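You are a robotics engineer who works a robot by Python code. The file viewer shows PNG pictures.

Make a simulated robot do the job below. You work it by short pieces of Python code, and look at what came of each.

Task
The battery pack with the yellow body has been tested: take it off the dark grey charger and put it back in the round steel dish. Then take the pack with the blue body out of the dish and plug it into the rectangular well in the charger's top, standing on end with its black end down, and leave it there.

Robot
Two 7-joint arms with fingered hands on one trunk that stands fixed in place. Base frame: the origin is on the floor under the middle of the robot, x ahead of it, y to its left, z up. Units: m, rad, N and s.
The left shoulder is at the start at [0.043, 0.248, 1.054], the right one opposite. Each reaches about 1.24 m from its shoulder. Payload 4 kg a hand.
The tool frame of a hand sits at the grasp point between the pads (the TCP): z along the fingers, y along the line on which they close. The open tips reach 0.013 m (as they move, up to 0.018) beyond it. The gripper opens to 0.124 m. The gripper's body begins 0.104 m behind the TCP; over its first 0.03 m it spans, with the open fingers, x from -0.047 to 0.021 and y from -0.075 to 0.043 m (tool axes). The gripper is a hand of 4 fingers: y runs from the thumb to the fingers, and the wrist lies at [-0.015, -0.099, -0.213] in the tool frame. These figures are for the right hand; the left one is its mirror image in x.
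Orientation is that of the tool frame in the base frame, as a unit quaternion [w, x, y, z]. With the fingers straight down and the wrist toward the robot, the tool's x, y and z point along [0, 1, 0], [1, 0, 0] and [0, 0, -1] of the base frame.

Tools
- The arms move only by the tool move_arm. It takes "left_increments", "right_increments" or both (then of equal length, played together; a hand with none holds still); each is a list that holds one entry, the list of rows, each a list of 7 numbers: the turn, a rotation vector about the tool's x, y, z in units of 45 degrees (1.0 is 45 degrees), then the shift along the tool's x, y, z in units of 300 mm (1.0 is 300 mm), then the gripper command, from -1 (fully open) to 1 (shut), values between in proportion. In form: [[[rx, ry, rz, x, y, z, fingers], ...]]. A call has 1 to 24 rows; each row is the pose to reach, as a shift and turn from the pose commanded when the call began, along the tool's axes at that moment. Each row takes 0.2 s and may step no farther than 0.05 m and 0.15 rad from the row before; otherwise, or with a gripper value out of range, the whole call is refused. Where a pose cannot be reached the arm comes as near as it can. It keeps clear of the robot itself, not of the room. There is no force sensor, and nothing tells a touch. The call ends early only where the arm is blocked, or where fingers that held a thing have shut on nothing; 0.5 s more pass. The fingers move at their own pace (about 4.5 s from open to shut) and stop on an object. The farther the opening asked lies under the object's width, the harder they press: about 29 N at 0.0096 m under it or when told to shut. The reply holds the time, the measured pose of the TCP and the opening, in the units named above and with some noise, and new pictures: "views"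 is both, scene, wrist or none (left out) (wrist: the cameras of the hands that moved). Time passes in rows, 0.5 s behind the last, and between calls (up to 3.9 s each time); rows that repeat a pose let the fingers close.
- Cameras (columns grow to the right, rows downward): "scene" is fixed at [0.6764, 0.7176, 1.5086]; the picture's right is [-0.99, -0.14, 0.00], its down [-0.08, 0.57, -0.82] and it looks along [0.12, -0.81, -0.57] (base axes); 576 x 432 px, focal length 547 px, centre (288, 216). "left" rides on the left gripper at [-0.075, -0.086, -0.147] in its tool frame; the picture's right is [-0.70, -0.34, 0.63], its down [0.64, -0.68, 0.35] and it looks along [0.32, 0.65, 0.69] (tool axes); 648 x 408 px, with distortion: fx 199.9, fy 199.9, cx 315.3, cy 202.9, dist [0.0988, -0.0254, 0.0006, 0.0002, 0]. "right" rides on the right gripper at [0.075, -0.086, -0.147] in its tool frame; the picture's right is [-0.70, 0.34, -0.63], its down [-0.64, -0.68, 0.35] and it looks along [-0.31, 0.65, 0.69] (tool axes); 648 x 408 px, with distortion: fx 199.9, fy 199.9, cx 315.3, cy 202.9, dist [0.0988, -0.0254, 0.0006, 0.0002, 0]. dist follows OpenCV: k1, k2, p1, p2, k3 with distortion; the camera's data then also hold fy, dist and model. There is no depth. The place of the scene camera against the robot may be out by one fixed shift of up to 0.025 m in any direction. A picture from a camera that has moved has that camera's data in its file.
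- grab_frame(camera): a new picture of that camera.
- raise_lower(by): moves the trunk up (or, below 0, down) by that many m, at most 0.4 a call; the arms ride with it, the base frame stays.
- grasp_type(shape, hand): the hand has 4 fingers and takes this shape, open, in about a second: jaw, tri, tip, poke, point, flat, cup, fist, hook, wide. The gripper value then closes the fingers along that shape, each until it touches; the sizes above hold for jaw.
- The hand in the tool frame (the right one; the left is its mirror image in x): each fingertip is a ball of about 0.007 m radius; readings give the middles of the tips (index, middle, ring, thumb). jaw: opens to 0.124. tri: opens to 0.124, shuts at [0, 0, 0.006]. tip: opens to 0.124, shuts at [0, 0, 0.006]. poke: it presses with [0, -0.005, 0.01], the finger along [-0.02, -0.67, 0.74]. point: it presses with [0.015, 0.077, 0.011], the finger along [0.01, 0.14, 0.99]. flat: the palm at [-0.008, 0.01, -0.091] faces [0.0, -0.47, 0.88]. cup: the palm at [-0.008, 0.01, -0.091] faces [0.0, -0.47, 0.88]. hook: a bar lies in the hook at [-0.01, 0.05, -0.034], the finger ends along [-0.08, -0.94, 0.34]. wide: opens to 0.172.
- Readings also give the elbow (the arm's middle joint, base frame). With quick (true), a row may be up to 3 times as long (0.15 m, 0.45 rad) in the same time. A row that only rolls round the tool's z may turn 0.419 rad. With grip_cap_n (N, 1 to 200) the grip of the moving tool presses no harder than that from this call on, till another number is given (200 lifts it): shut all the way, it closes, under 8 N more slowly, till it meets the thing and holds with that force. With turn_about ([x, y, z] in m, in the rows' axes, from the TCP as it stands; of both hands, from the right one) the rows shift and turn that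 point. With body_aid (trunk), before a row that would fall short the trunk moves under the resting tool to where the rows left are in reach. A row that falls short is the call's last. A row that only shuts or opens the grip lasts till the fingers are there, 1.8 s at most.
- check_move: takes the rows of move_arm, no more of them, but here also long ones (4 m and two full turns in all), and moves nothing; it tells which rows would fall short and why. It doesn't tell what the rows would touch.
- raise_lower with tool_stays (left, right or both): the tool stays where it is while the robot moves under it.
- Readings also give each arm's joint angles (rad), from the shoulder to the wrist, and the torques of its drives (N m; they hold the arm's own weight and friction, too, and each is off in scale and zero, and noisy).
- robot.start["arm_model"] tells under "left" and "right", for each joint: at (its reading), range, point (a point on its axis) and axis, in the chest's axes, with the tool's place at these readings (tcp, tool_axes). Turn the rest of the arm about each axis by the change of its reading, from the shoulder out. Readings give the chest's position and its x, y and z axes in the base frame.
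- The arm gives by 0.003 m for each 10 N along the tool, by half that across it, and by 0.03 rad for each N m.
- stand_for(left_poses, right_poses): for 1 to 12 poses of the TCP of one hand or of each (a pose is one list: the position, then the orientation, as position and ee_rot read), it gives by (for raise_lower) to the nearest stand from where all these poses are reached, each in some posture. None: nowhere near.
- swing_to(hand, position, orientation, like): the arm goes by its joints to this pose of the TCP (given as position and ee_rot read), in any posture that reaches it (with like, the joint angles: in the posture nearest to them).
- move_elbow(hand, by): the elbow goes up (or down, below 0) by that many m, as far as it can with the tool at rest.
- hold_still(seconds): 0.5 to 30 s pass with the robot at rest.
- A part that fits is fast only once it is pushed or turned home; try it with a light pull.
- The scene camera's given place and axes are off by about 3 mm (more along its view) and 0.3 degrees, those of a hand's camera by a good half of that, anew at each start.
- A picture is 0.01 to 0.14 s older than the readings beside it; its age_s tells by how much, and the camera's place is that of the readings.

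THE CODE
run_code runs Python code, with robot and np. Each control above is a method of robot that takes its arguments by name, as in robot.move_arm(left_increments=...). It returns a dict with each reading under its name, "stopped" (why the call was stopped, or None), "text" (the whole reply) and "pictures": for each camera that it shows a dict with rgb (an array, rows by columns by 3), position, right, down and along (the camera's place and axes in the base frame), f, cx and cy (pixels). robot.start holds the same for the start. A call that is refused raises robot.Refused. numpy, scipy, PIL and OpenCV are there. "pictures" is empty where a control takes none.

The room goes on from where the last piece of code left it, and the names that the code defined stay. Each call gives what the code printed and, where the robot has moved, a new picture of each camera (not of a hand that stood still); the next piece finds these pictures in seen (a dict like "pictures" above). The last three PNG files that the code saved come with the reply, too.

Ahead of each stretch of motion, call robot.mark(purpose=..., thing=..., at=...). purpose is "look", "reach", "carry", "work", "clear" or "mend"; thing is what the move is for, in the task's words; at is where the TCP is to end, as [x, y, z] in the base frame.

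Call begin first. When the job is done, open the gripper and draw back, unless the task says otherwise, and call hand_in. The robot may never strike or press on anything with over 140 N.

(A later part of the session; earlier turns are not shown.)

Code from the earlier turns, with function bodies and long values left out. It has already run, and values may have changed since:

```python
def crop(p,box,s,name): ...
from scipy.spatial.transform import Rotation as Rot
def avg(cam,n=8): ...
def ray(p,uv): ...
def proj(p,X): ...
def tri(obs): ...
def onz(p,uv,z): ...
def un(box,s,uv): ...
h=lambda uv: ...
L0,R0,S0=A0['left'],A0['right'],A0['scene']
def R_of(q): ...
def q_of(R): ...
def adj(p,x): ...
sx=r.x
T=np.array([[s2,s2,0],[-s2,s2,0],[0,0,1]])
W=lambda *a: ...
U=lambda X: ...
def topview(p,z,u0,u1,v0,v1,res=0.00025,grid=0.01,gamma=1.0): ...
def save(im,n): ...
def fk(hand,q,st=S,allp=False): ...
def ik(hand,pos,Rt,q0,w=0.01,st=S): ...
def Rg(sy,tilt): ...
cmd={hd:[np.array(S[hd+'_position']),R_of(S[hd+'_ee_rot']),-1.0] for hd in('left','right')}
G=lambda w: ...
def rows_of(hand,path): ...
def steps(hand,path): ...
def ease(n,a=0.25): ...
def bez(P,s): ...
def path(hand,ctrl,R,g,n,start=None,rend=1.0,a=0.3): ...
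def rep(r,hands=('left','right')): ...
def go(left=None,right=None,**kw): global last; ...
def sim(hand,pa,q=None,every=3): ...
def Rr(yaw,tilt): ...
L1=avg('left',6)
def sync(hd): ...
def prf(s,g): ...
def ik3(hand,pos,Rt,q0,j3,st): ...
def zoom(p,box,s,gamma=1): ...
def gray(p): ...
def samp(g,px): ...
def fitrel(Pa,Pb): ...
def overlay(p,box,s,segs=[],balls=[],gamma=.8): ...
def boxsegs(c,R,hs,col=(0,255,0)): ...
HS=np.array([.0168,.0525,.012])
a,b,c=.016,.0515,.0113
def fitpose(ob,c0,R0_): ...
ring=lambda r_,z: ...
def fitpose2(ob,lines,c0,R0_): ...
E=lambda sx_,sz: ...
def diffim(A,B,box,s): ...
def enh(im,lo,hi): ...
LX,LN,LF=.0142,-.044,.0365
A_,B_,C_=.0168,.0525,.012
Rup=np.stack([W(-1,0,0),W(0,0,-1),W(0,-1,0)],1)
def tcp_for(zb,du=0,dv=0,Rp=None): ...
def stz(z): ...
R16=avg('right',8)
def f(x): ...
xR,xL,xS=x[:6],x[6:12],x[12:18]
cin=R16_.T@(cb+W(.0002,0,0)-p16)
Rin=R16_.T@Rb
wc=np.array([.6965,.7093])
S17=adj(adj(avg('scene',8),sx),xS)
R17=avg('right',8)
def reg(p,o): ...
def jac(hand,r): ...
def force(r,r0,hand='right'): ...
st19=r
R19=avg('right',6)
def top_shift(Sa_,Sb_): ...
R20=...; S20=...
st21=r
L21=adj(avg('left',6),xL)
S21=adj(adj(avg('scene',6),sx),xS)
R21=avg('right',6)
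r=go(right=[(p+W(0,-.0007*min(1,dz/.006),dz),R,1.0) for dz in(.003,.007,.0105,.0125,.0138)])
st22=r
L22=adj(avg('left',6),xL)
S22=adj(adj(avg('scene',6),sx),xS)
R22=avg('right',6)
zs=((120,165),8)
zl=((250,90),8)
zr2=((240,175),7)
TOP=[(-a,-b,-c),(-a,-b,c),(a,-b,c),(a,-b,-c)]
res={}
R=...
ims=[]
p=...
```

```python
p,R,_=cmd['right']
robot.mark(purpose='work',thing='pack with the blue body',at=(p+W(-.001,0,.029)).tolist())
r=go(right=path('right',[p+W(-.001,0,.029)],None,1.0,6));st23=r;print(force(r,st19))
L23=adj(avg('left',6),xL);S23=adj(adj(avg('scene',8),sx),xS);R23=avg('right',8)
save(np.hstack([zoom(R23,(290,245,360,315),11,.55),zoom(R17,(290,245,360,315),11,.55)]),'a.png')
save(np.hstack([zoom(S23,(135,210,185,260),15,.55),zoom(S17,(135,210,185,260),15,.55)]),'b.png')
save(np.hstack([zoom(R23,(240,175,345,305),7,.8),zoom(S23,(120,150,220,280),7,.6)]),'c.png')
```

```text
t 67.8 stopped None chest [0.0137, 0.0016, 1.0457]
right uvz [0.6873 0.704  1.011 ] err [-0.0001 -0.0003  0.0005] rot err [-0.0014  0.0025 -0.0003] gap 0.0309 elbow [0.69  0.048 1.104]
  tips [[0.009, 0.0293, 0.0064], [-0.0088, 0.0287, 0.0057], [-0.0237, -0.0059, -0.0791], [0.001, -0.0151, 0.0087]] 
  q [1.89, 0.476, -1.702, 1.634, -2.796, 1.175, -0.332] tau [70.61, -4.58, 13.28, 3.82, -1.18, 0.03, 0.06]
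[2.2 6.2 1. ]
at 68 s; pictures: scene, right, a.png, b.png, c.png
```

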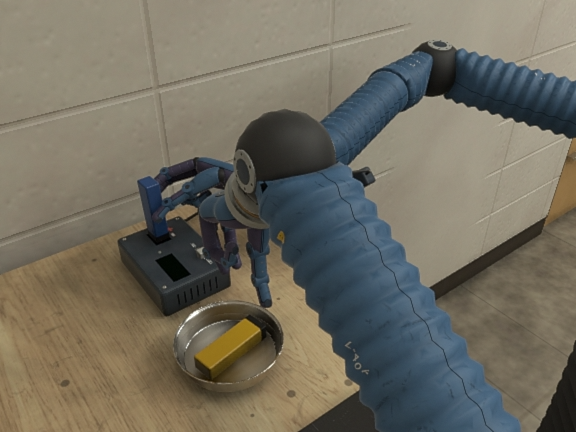

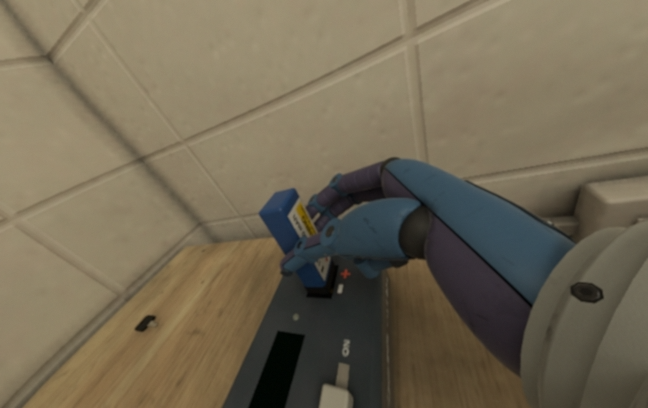

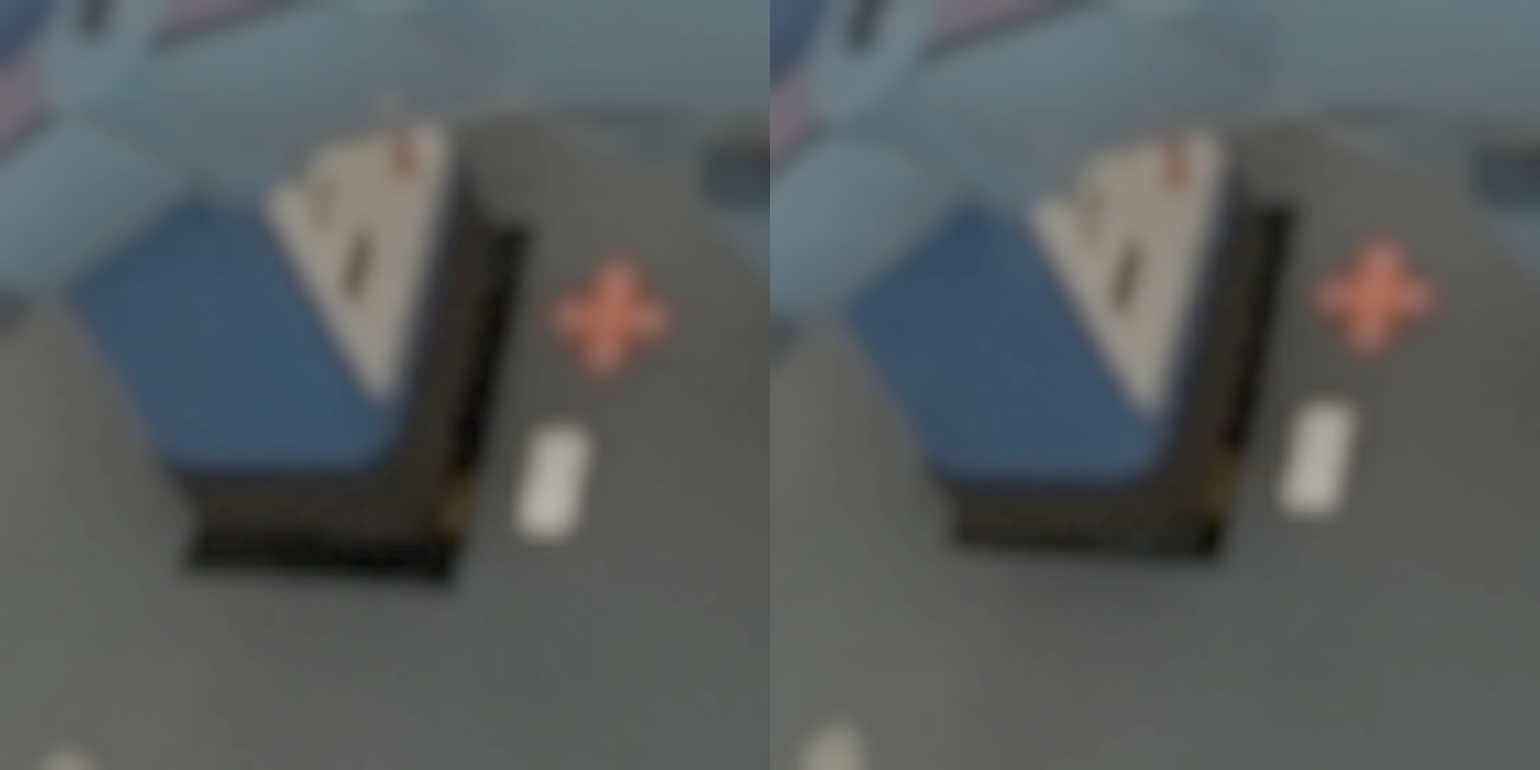

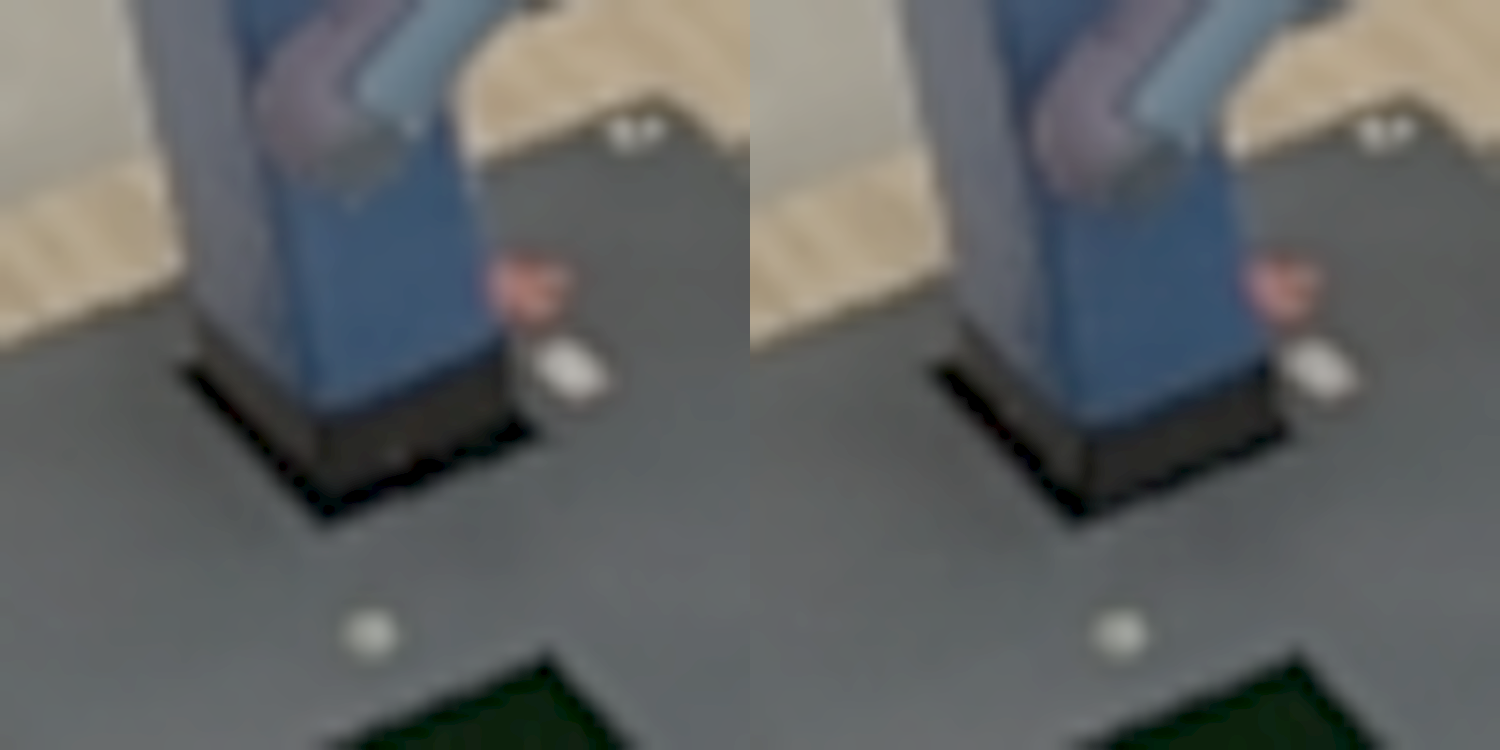

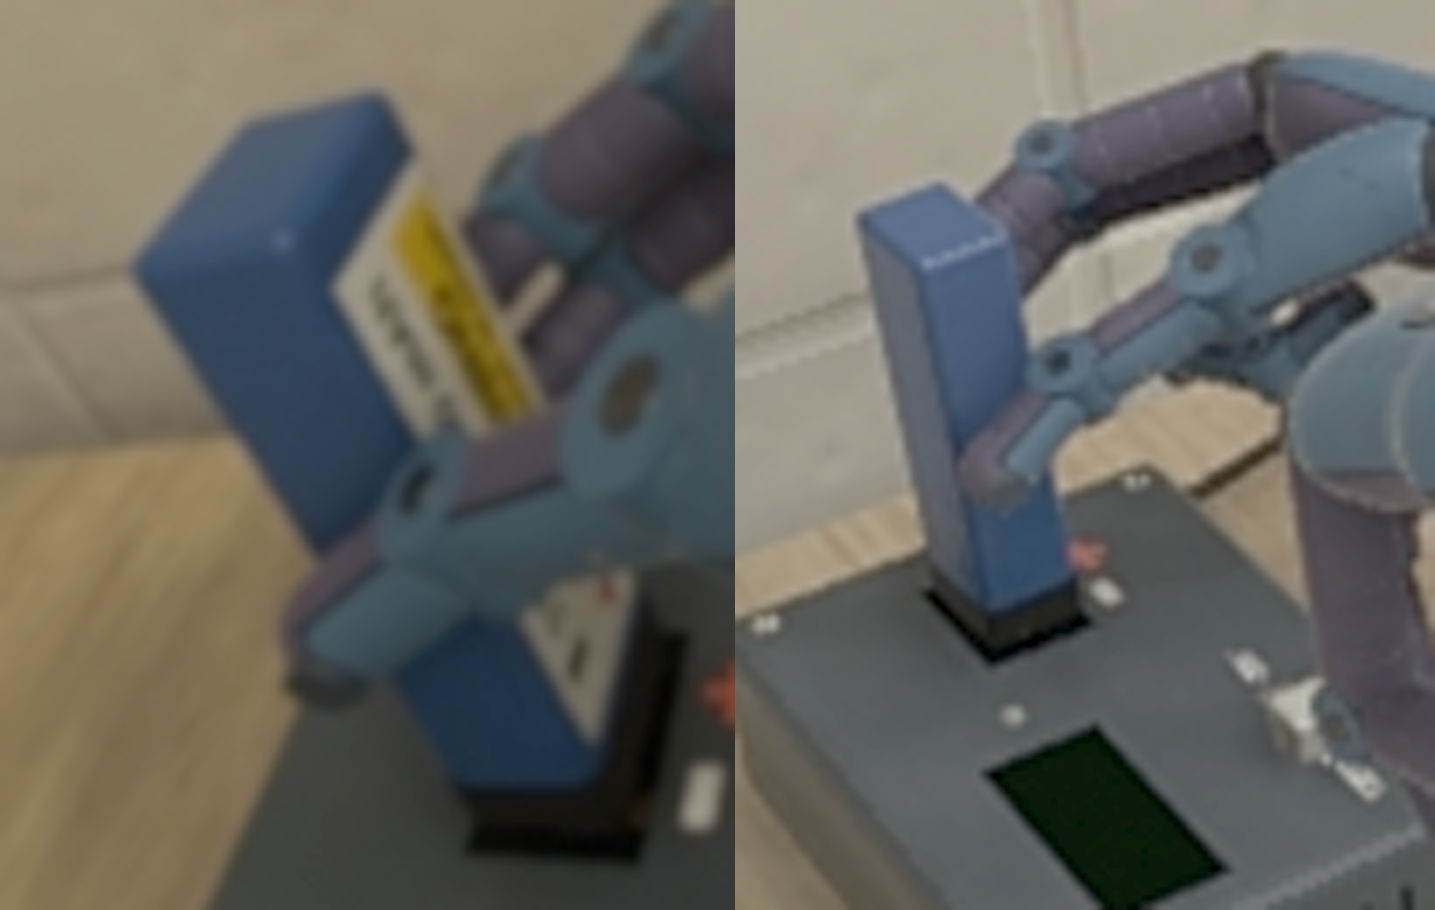

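```python
p,R,_=cmd['right'];pm=p+W(-.0013,.0006,0)
robot.mark(purpose='work',thing='pack with the blue body',at=(pm+W(0,0,-.035)).tolist())
r=go(right=[(pm+W(0,0,dz),R,1.0) for dz in(-.0005,-.002,-.005,-.009,-.013,-.015)]);st24=r;F=force(r,st19);print(F)
if F[2]>-4:
    r=go(right=[(pm+W(0,0,dz),R,1.0) for dz in(-.018,-.023,-.028,-.032,-.036,-.039,-.042,-.0435)]);st25=r;print(force(r,st24))
L25=adj(avg('left',6),xL);S25=adj(adj(avg('scene',8),sx),xS);R25=avg('right',6);print(top_shift(S21,S25))
save(np.hstack([diffim(R23,R25,(240,175,350,305),7),zoom(R25,(270,200,380,330),7,.6)]),'a.png')
save(np.hstack([zoom(S25,(120,165,220,265),8,.6),zoom(L25,(250,90,350,190),8,.6)]),'b.png')
```

```text
t 69.3 stopped None chest [0.0138, 0.0016, 1.0457]
right uvz [0.686  0.7055 0.9959] err [-0.0001  0.0006  0.0004] rot err [-0.0014  0.0025 -0.0003] gap 0.0309 elbow [0.691 0.046 1.095]
  tips [[0.009, 0.0293, 0.0064], [-0.0088, 0.0287, 0.0057], [-0.0237, -0.0059, -0.0791], [0.001, -0.0151, 0.0087]] 
  q [1.873, 0.475, -1.705, 1.637, -2.819, 1.176, -0.318] tau [69.35, -3.08, 13.27, 4.4, -1.3, 0.09, 0.13]
[1.6 2.3 0.3]
t 71.4 stopped None chest [0.0117, 0.0013, 1.0466]
right uvz [0.6856 0.7048 0.9748] err [-0.0005 -0.      0.0078] rot err [ 0.0057 -0.0054  0.0024] gap 0.0333 elbow [0.691 0.051 1.08 ]
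  tips [[0.01, 0.0306, 0.0063], [-0.0076, 0.0285, 0.0057], [-0.0237, -0.0059, -0.0791], [0.0029, -0.0158, 0.0087]] 
  q [1.843, 0.475, -1.714, 1.635, -2.866, 1.175, -0.295] tau [48.84, -3.98, 5.23, 5.09, 1.9, 0.06, -0.82]
[  1.    3.8 -19. ]
[np.float64(195.20827393993457), np.float64(195.58843920772702)]
at 71 s; pictures: scene, right, a.png, b.png
```

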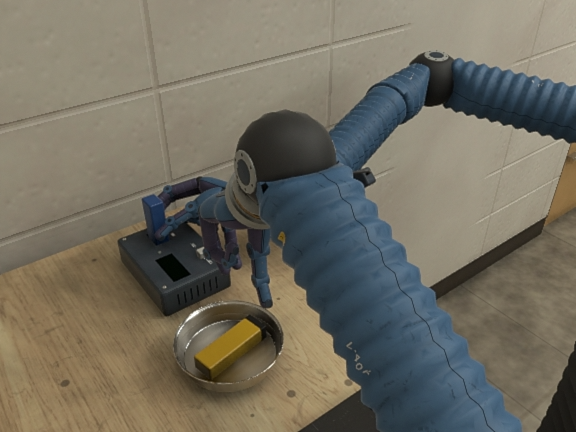

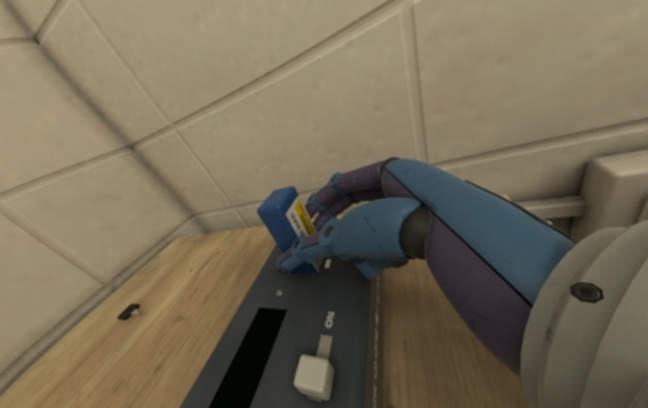

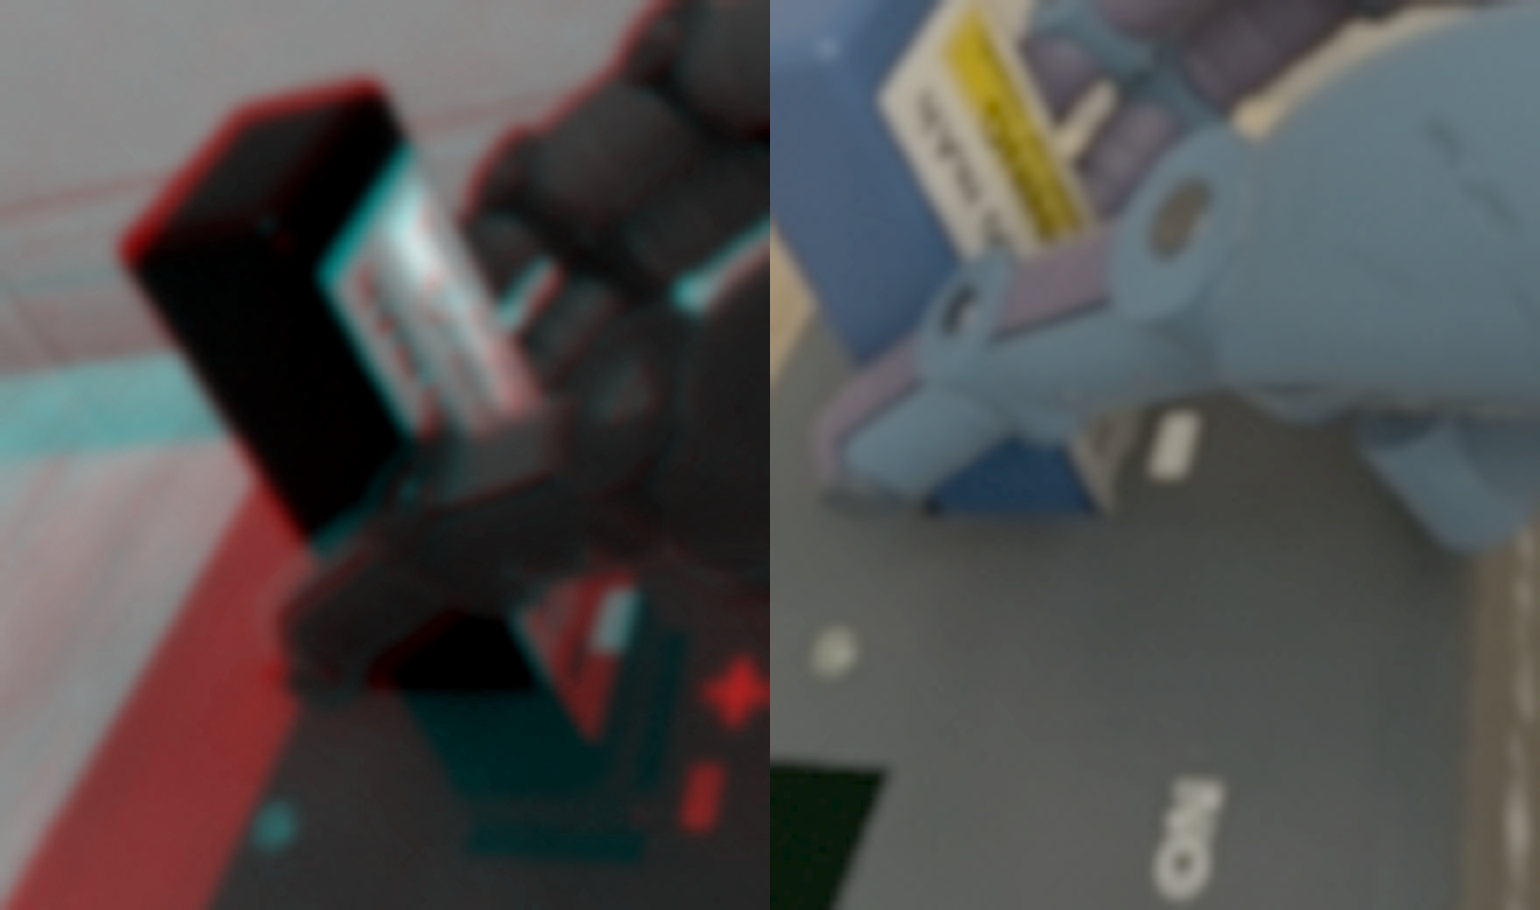

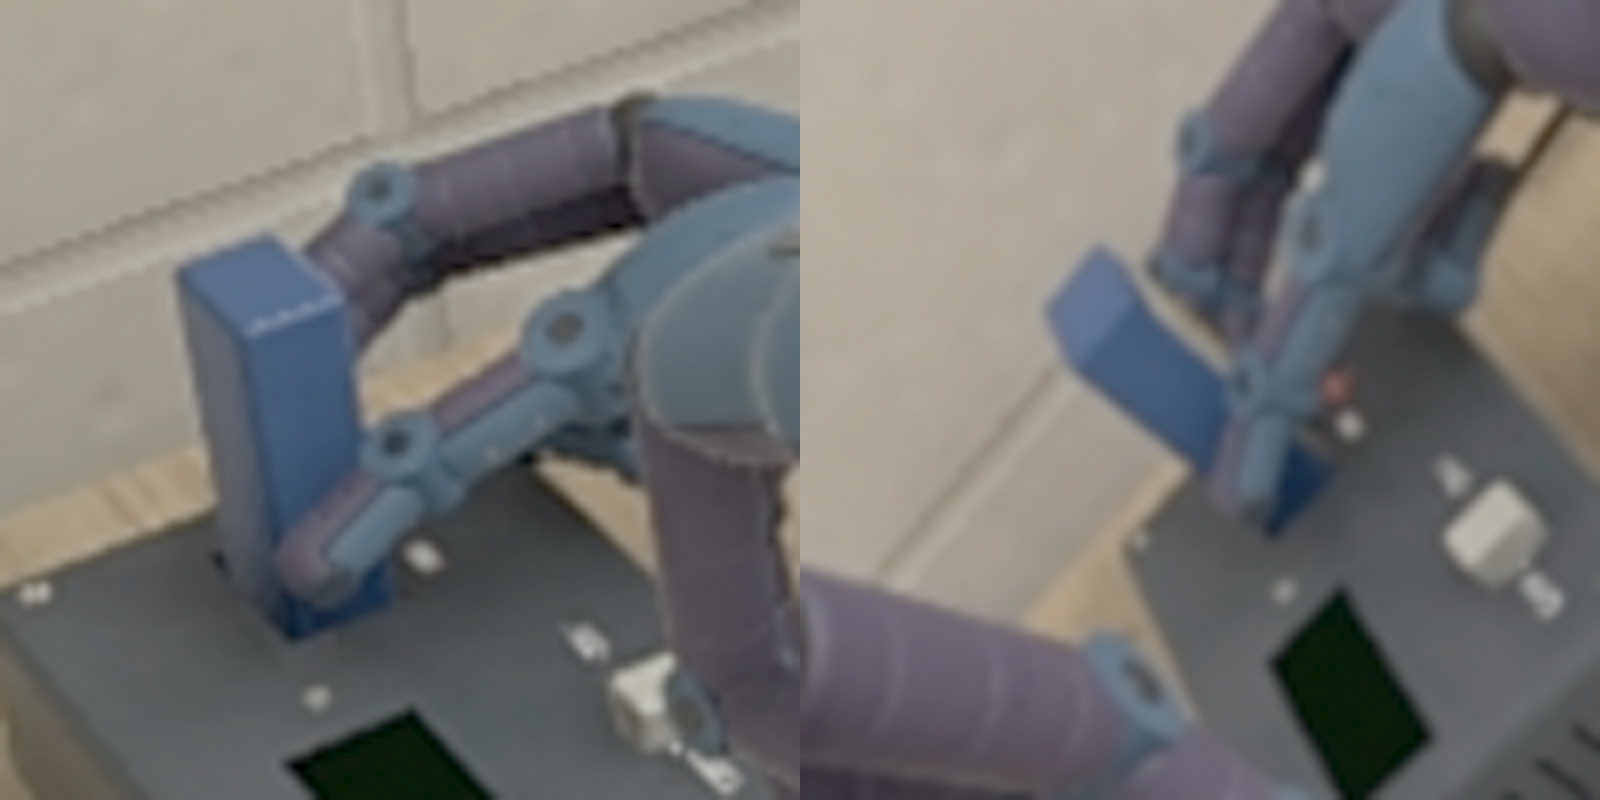

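```python
pp,R,_=cmd['right']
r=go(right=[(pp+W(0,0,dz),R,1.0) for dz in(.003,.006,.008)]);st26=r;print(force(r,st24))
S26=adj(adj(avg('scene',8),sx),xS);print(top_shift(S25,S26))
r=go(right=[(pp+W(0,0,dz),R,1.0) for dz in(.009,.0098)]);st27=r;print(force(r,st24))
S27=adj(adj(avg('scene',8),sx),xS);print(top_shift(S26,S27));R27=avg('right',6)
save(np.hstack([diffim(S25,S26,(125,180,195,260),10),diffim(S26,S27,(125,180,195,260),10)]),'a.png')
```

```text
t 72.3 stopped None chest [0.0135, 0.0009, 1.0456]
right uvz [0.6854 0.7062 0.9777] err [-0.0007  0.0013  0.0027] rot err [0.0005 0.0003 0.0016] gap 0.0308 elbow [0.692 0.05  1.082]
  tips [[0.01, 0.0306, 0.0063], [-0.0095, 0.0294, 0.0055], [-0.0237, -0.0059, -0.0791], [0.001, -0.0168, 0.008]] 
  q [1.847, 0.475, -1.709, 1.637, -2.85, 1.176, -0.302] tau [64.25, -3.6, 11.33, 3.59, -0.36, 0.12, -0.24]
[ 1.6  3.9 -4.9]
[np.float64(195.58843920772702), np.float64(195.55079104950704)]
t 73.2 stopped None chest [0.0139, 0.0009, 1.0457]
right uvz [0.6836 0.7056 0.9777] err [-0.0025  0.0007  0.0009] rot err [-0.0008  0.004   0.0008] gap 0.0305 elbow [0.692 0.05  1.082]
  tips [[0.0091, 0.0299, 0.0073], [-0.0095, 0.0294, 0.0055], [-0.0237, -0.0059, -0.0791], [-0.001, -0.0173, 0.0082]] 
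  q [1.847, 0.473, -1.709, 1.635, -2.847, 1.176, -0.304] tau [67.69, -3.83, 11.99, 4.6, -0.91, 0.1, 0.0]
[-0.2  1.1 -1.9]
[np.float64(195.55079104950704), np.float64(195.79793955609495)]
at 73 s; pictures: scene, a.png
```

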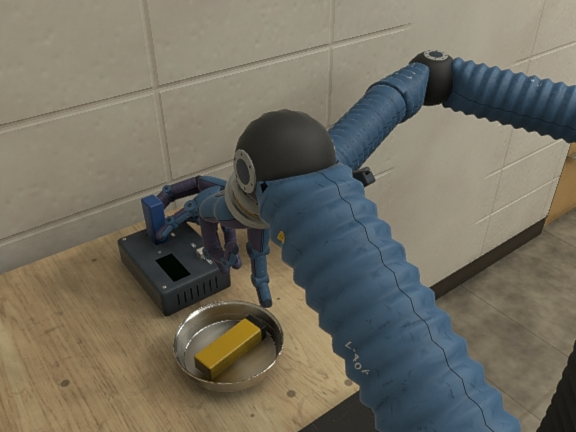

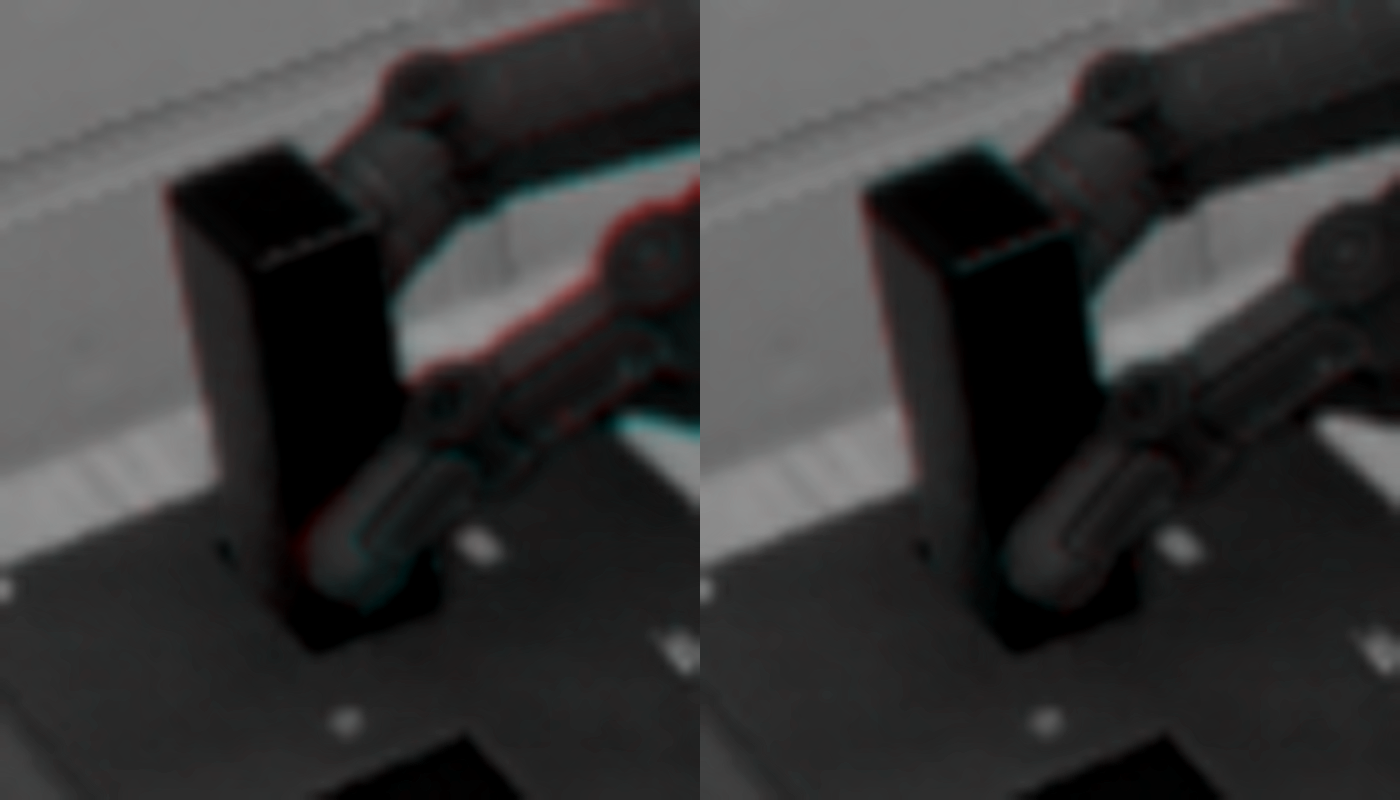

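```python
r=go(right=[(pp+W(0,0,dz),R,1.0) for dz in(.0112,.0123)]);st28=r;print(force(r,st24))
S28=adj(adj(avg('scene',8),sx),xS);print(top_shift(S27,S28));R28=avg('right',6)
save(np.hstack([diffim(S27,S28,(125,180,195,260),10),diffim(R27,R28,(250,180,350,280),8)]),'a.png')
```

```text
t 74.2 stopped None chest [0.0153, 0.0012, 1.0464]
right uvz [0.6853 0.7054 0.9799] err [-0.0008  0.0006  0.0006] rot err [-0.0008  0.004   0.0008] gap 0.0307 elbow [0.693 0.049 1.083]
  tips [[0.0091, 0.0299, 0.0073], [-0.0095, 0.0294, 0.0055], [-0.0237, -0.0059, -0.0791], [0.0013, -0.0178, 0.0082]] 
  q [1.85, 0.473, -1.707, 1.634, -2.843, 1.175, -0.307] tau [69.41, -3.08, 12.61, 4.25, -1.3, 0.07, 0.12]
[ 0.3  0.3 -0.3]
[np.float64(195.79793955609495), np.float64(194.162678754921)]
at 74 s; pictures: scene, a.png
```

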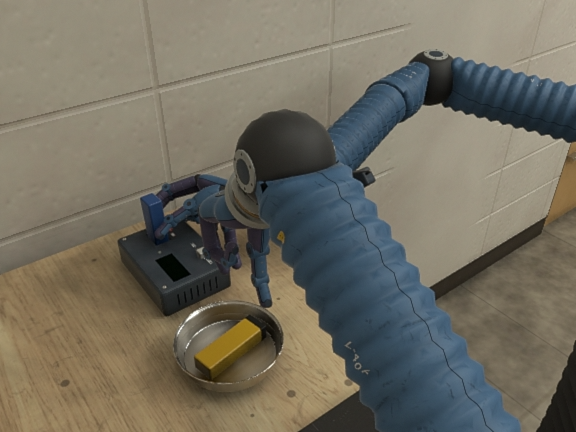

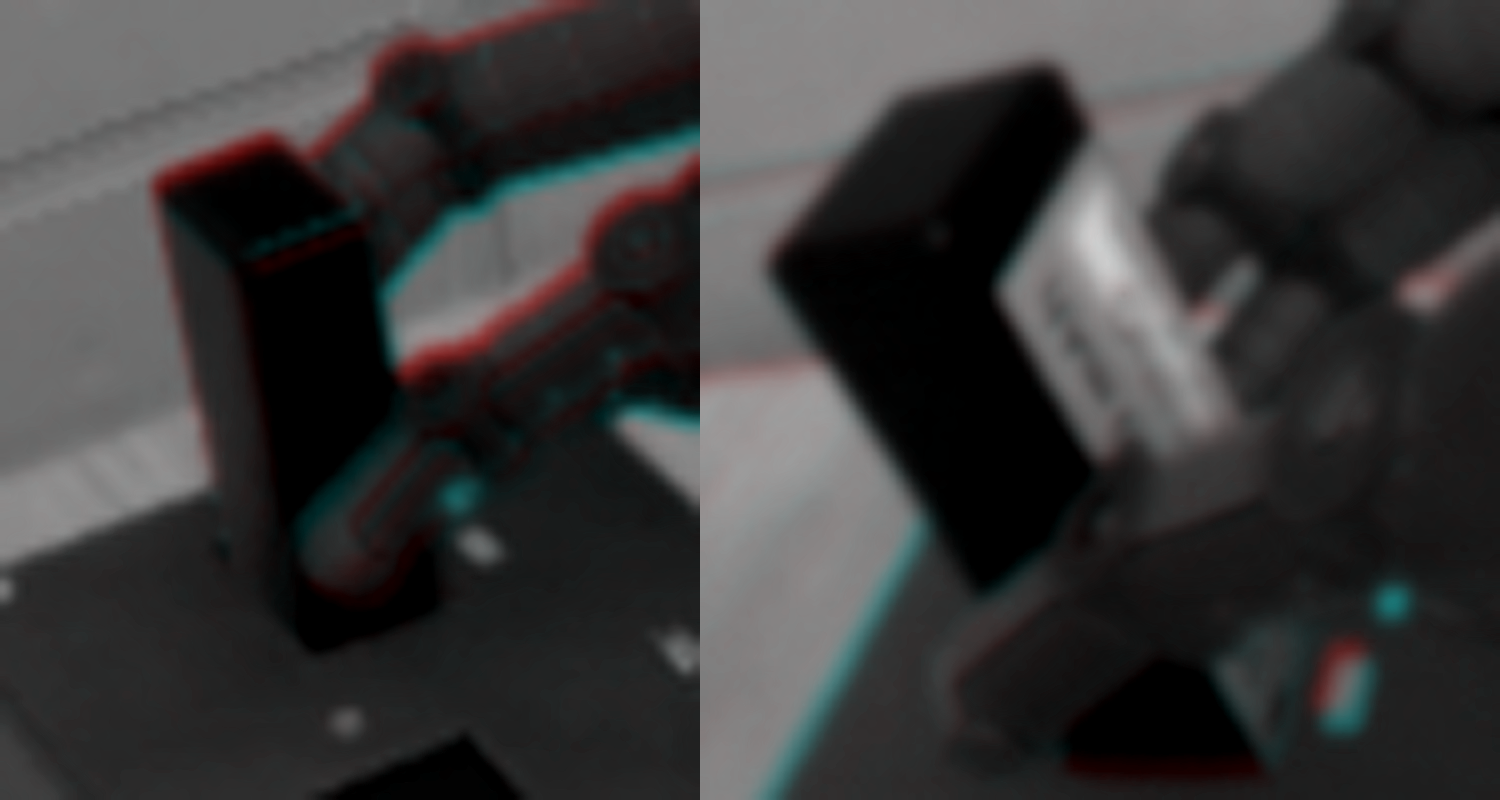

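```python
robot.mark(purpose='work',thing='pack with the blue body',at=(pp+W(0,0,.004)).tolist())
r=go(right=[(pp+W(.0004,0,dz),R,1.0) for dz in(.010,.006,.002,-.002,-.005,-.007,-.008)]);st29=r;print(force(r,st24))
S29=adj(adj(avg('scene',8),sx),xS);print(top_shift(S25,S29));R29=avg('right',6);L29=adj(avg('left',6),xL)
save(np.hstack([diffim(S25,S29,(125,180,195,260),10),diffim(R25,R29,(250,180,350,280),8)]),'a.png')
save(np.hstack([zoom(R29,(270,190,390,310),7,.6),zoom(L29,(240,80,360,200),7,.6)]),'b.png')
```

```text
t 76.0 stopped None chest [0.0117, 0.0009, 1.0472]
right uvz [0.6842 0.7037 0.9732] err [-0.0023 -0.0011  0.0142] rot err [ 0.0088 -0.018   0.0036] gap 0.0315 elbow [0.688 0.05  1.09 ]
  tips [[0.0108, 0.0312, 0.0062], [-0.0064, 0.0299, 0.0052], [-0.0237, -0.0059, -0.0791], [0.0033, -0.0151, 0.009]] 
  q [1.864, 0.468, -1.761, 1.634, -2.869, 1.166, -0.253] tau [33.72, -2.97, -0.8, 6.01, 4.52, 0.19, -1.56]
[  2.1   3.7 -33. ]
[np.float64(195.58843920772702), np.float64(195.6211503981696)]
at 76 s; pictures: scene, right, a.png, b.png
```

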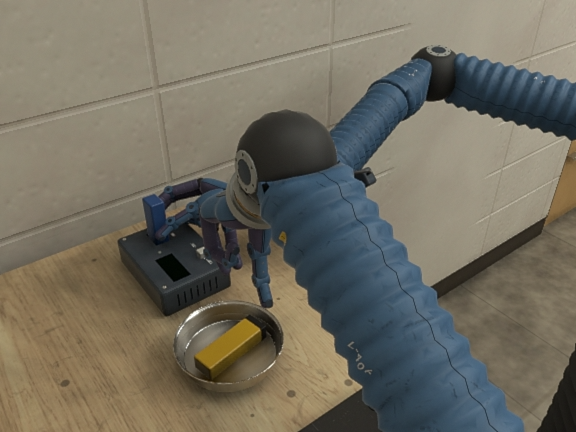

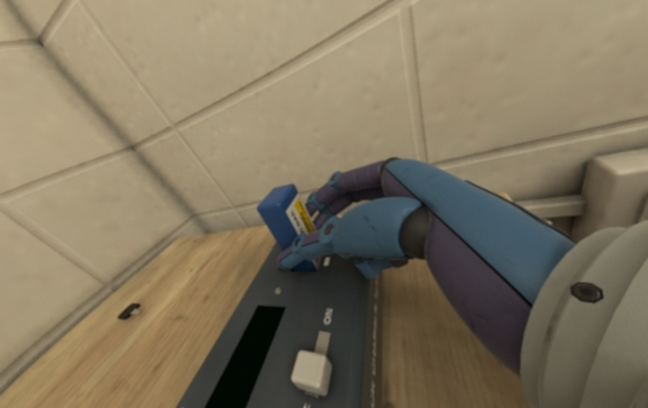

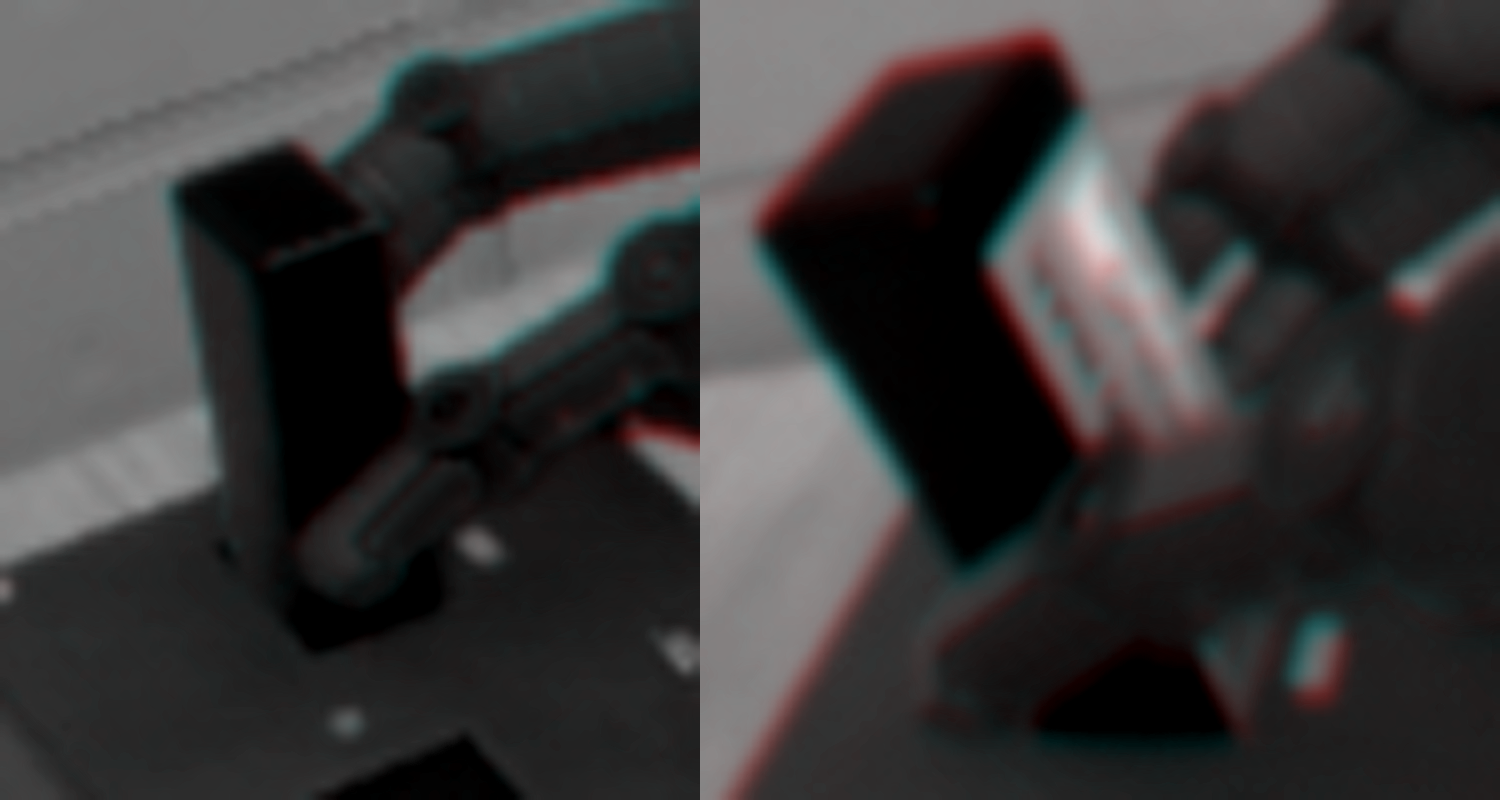

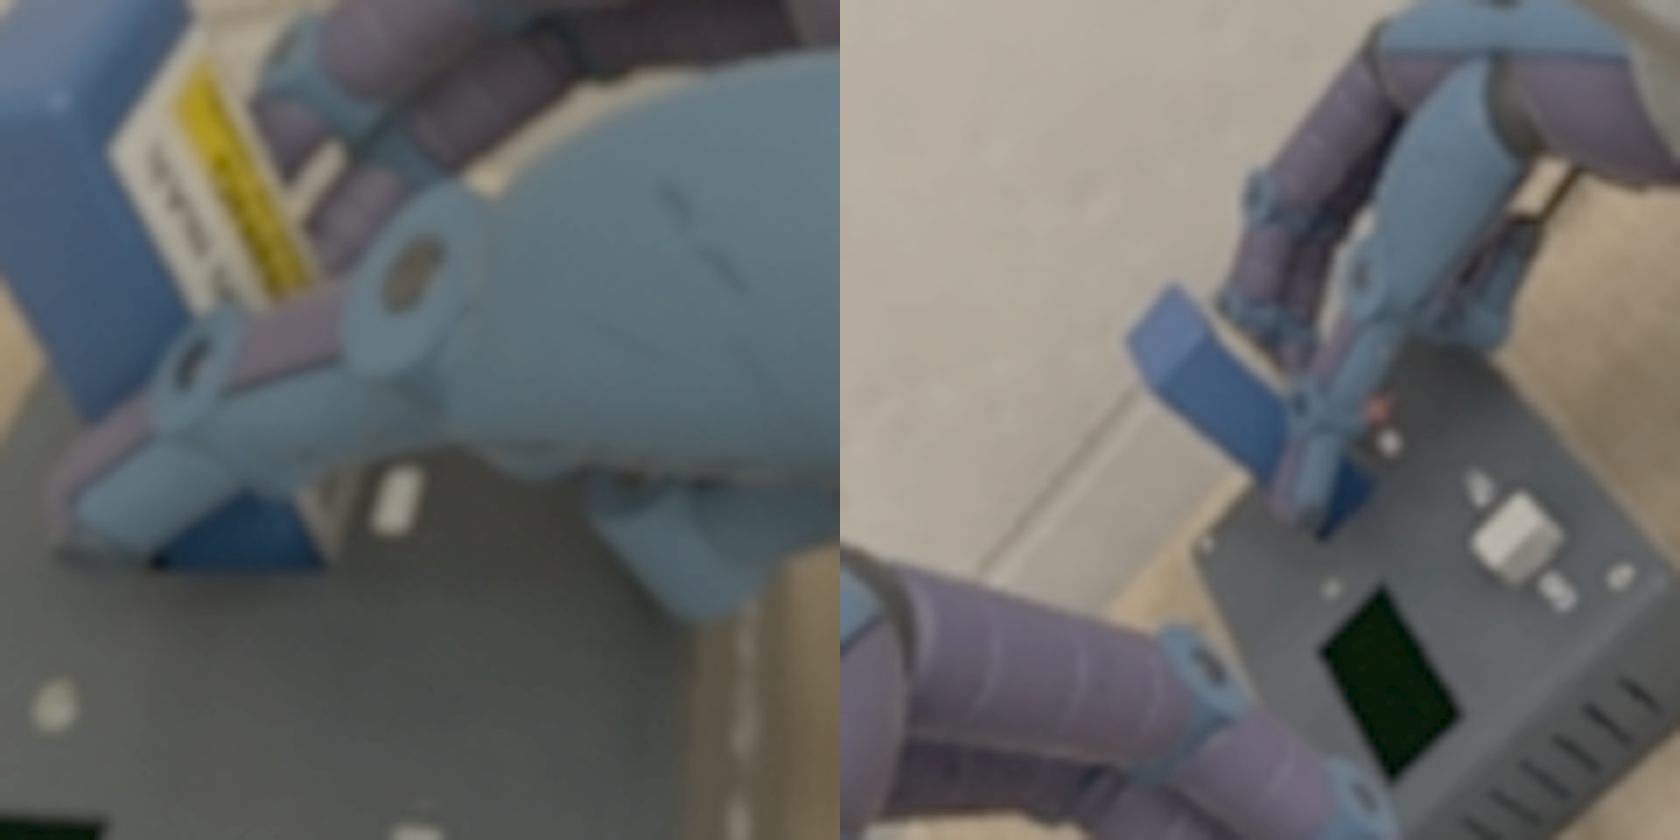

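```python
pe=pp+W(.0004,0,.0075)
r=go(right=[(pp+W(.0004,0,dz),R,1.0) for dz in(-.004,.003,.0075)]);print(force(r,st24))
pend=pe+W(-.005,-.13,.11)
robot.mark(purpose='clear',thing='pack with the blue body',at=pend.tolist())
r=go(right=[(pe,R,G(.066))])
if r['right_finger_gap']>.056:
    pa=path('right',[pe+W(0,-.06,.035),pend],None,G(.066),10)
    pa=[(p_,R_,g_ if i<4 else -1.0) for i,(p_,R_,g_) in enumerate(pa)]
    r=go(right=pa)
S30=adj(adj(avg('scene',8),sx),xS);print(top_shift(S29,S30));R30=avg('right',6);L30=adj(avg('left',6),xL)
sg=boxsegs(W(*wc,.919+.0525),Rup,HS)
save(np.hstack([overlay(S30,(110,180,300,400),4,sg),zoom(S0,(110,180,300,400),4,.8)]),'a.png')
cx,cy_=proj(R30,W(*wc,.97))[0].astype(int)
save(np.hstack([overlay(adj(R30,xR),(cx-60,cy_-60,cx+60,cy_+60),7,sg,gamma=.6),overlay(L30,(240,80,360,200),7,sg,gamma=.6)]),'b.png')
```

```text
t 77.0 stopped None chest [0.012, 0.0024, 1.047]
right uvz [0.6855 0.7043 0.9769] err [-0.001  -0.0005  0.0024] rot err [-0.0001 -0.0007  0.0031] gap 0.0323 elbow [0.69  0.049 1.097]
  tips [[0.0104, 0.031, 0.0062], [-0.0084, 0.0293, 0.0066], [-0.0237, -0.0059, -0.0791], [0.0024, -0.0148, 0.0073]] 
  q [1.874, 0.469, -1.752, 1.635, -2.84, 1.166, -0.271] tau [64.24, -3.43, 10.58, 3.28, -0.31, 0.17, -0.25]
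[ 2.3  4.5 -5.4]
t 78.8 stopped None chest [0.0124, 0.0023, 1.0473]
right uvz [0.6861 0.7039 0.9756] err [-0.0004 -0.0009  0.0011] rot err [-0.0013  0.003   0.0024] gap 0.0675 elbow [0.69  0.049 1.097]
  tips [[0.0091, 0.0417, 0.0048], [-0.0078, 0.0404, 0.0053], [-0.0249, -0.0113, -0.0674], [-0.0003, -0.0415, 0.0057]] 
  q [1.873, 0.469, -1.752, 1.635, -2.838, 1.166, -0.269] tau [67.18, -4.07, 11.99, 3.99, -0.89, 0.11, 0.06]
t 81.1 stopped None chest [0.0129, 0.0013, 1.0478]
right uvz [0.6823 0.5738 1.0838] err [ 0.0008 -0.001  -0.0007] rot err [-0.0013  0.003   0.0024] gap 0.1157 elbow [ 0.714 -0.074  1.149]
  tips [[0.0084, 0.0689, 0.0045], [-0.0082, 0.0685, 0.0053], [-0.0249, -0.0113, -0.0674], [0.0004, -0.0686, 0.001]] 
  q [2.014, 0.703, -1.695, 1.925, -2.693, 1.246, -0.368] tau [59.33, -6.87, 11.53, 2.91, -0.83, 0.06, -0.11]
[np.float64(195.6211503981696), np.float64(195.8214070461723)]
at 82 s; pictures: scene, right, a.png, b.png
```

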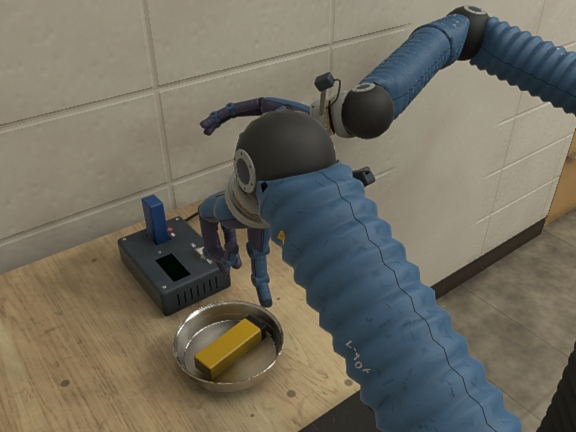

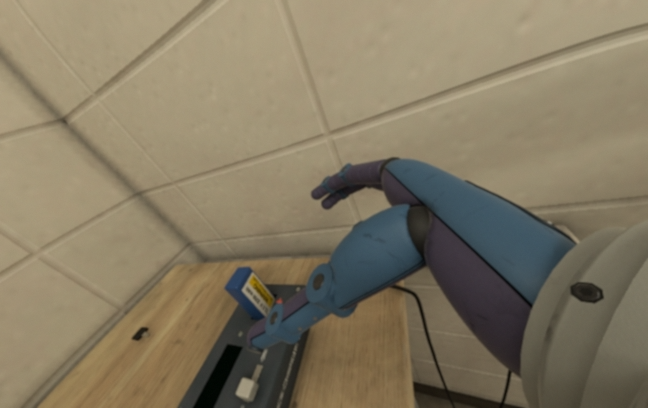

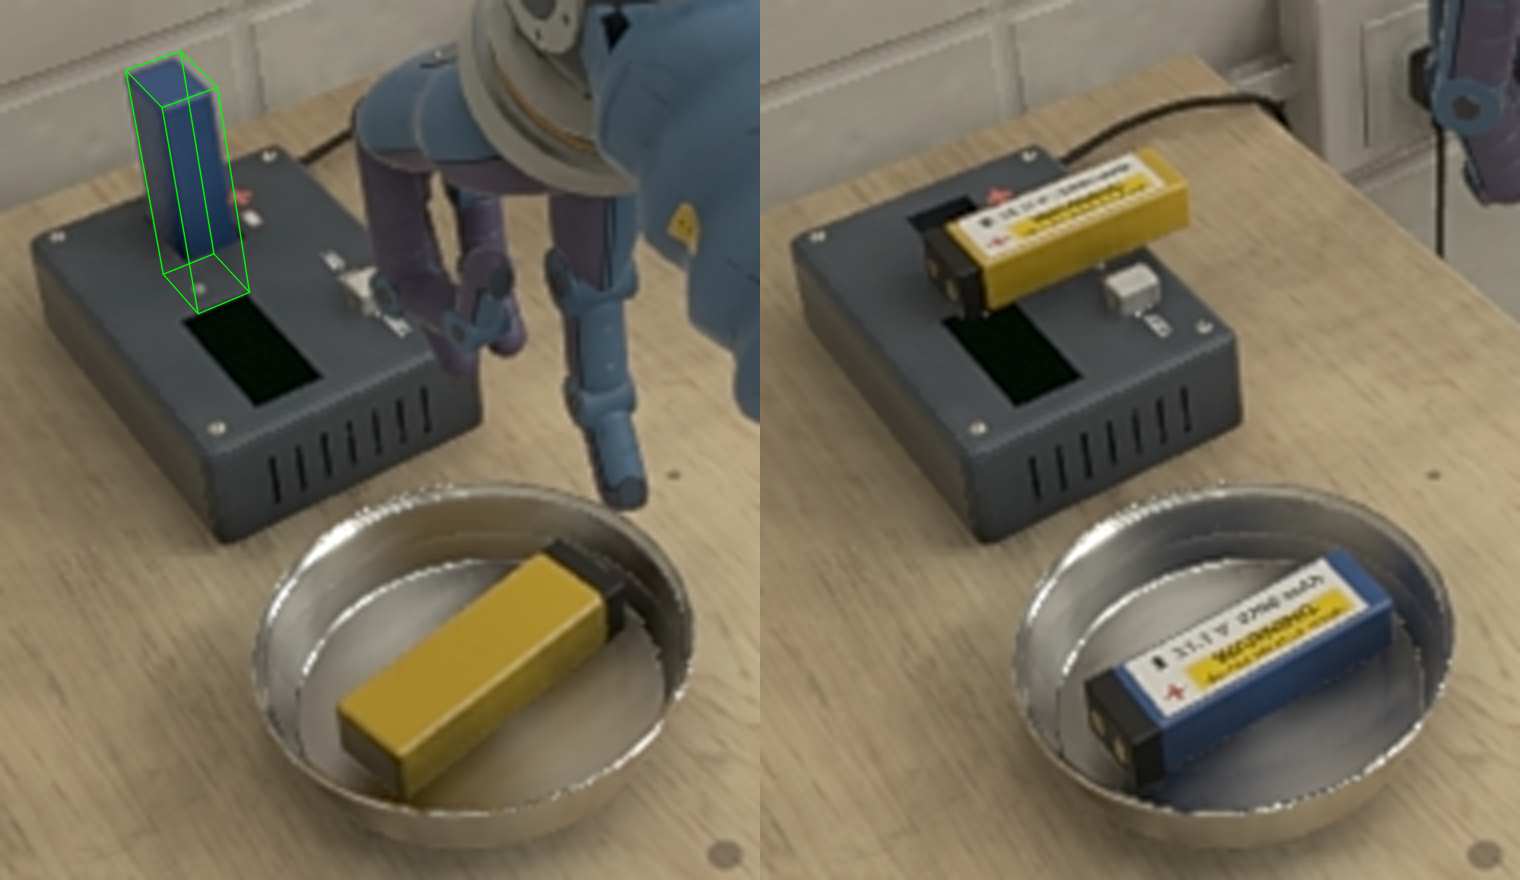

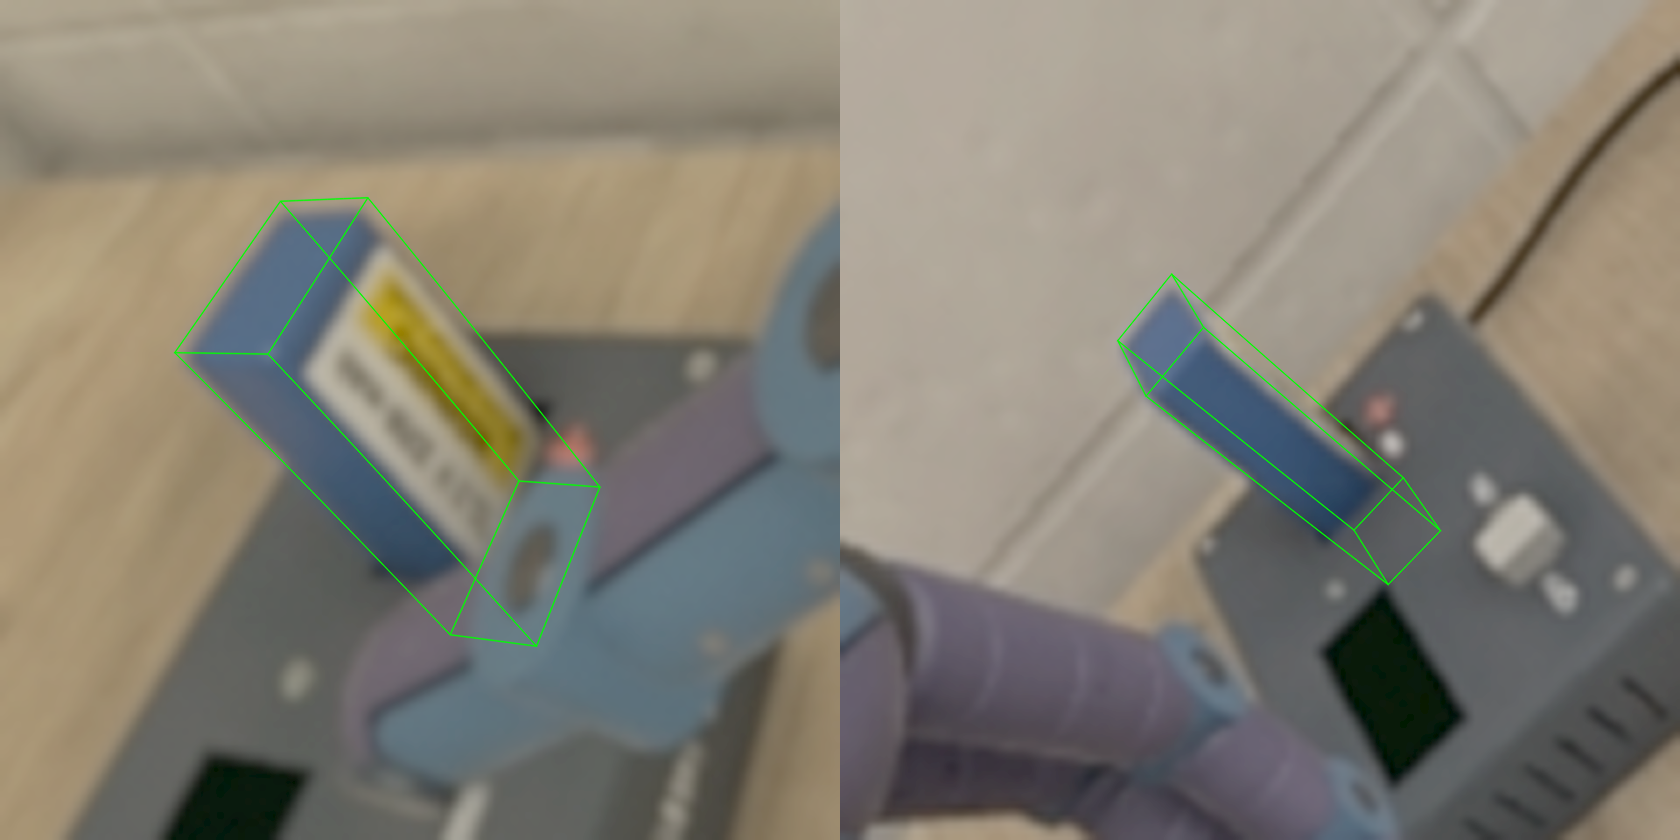

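Request:
hand_in()

```text
Handed in.
```

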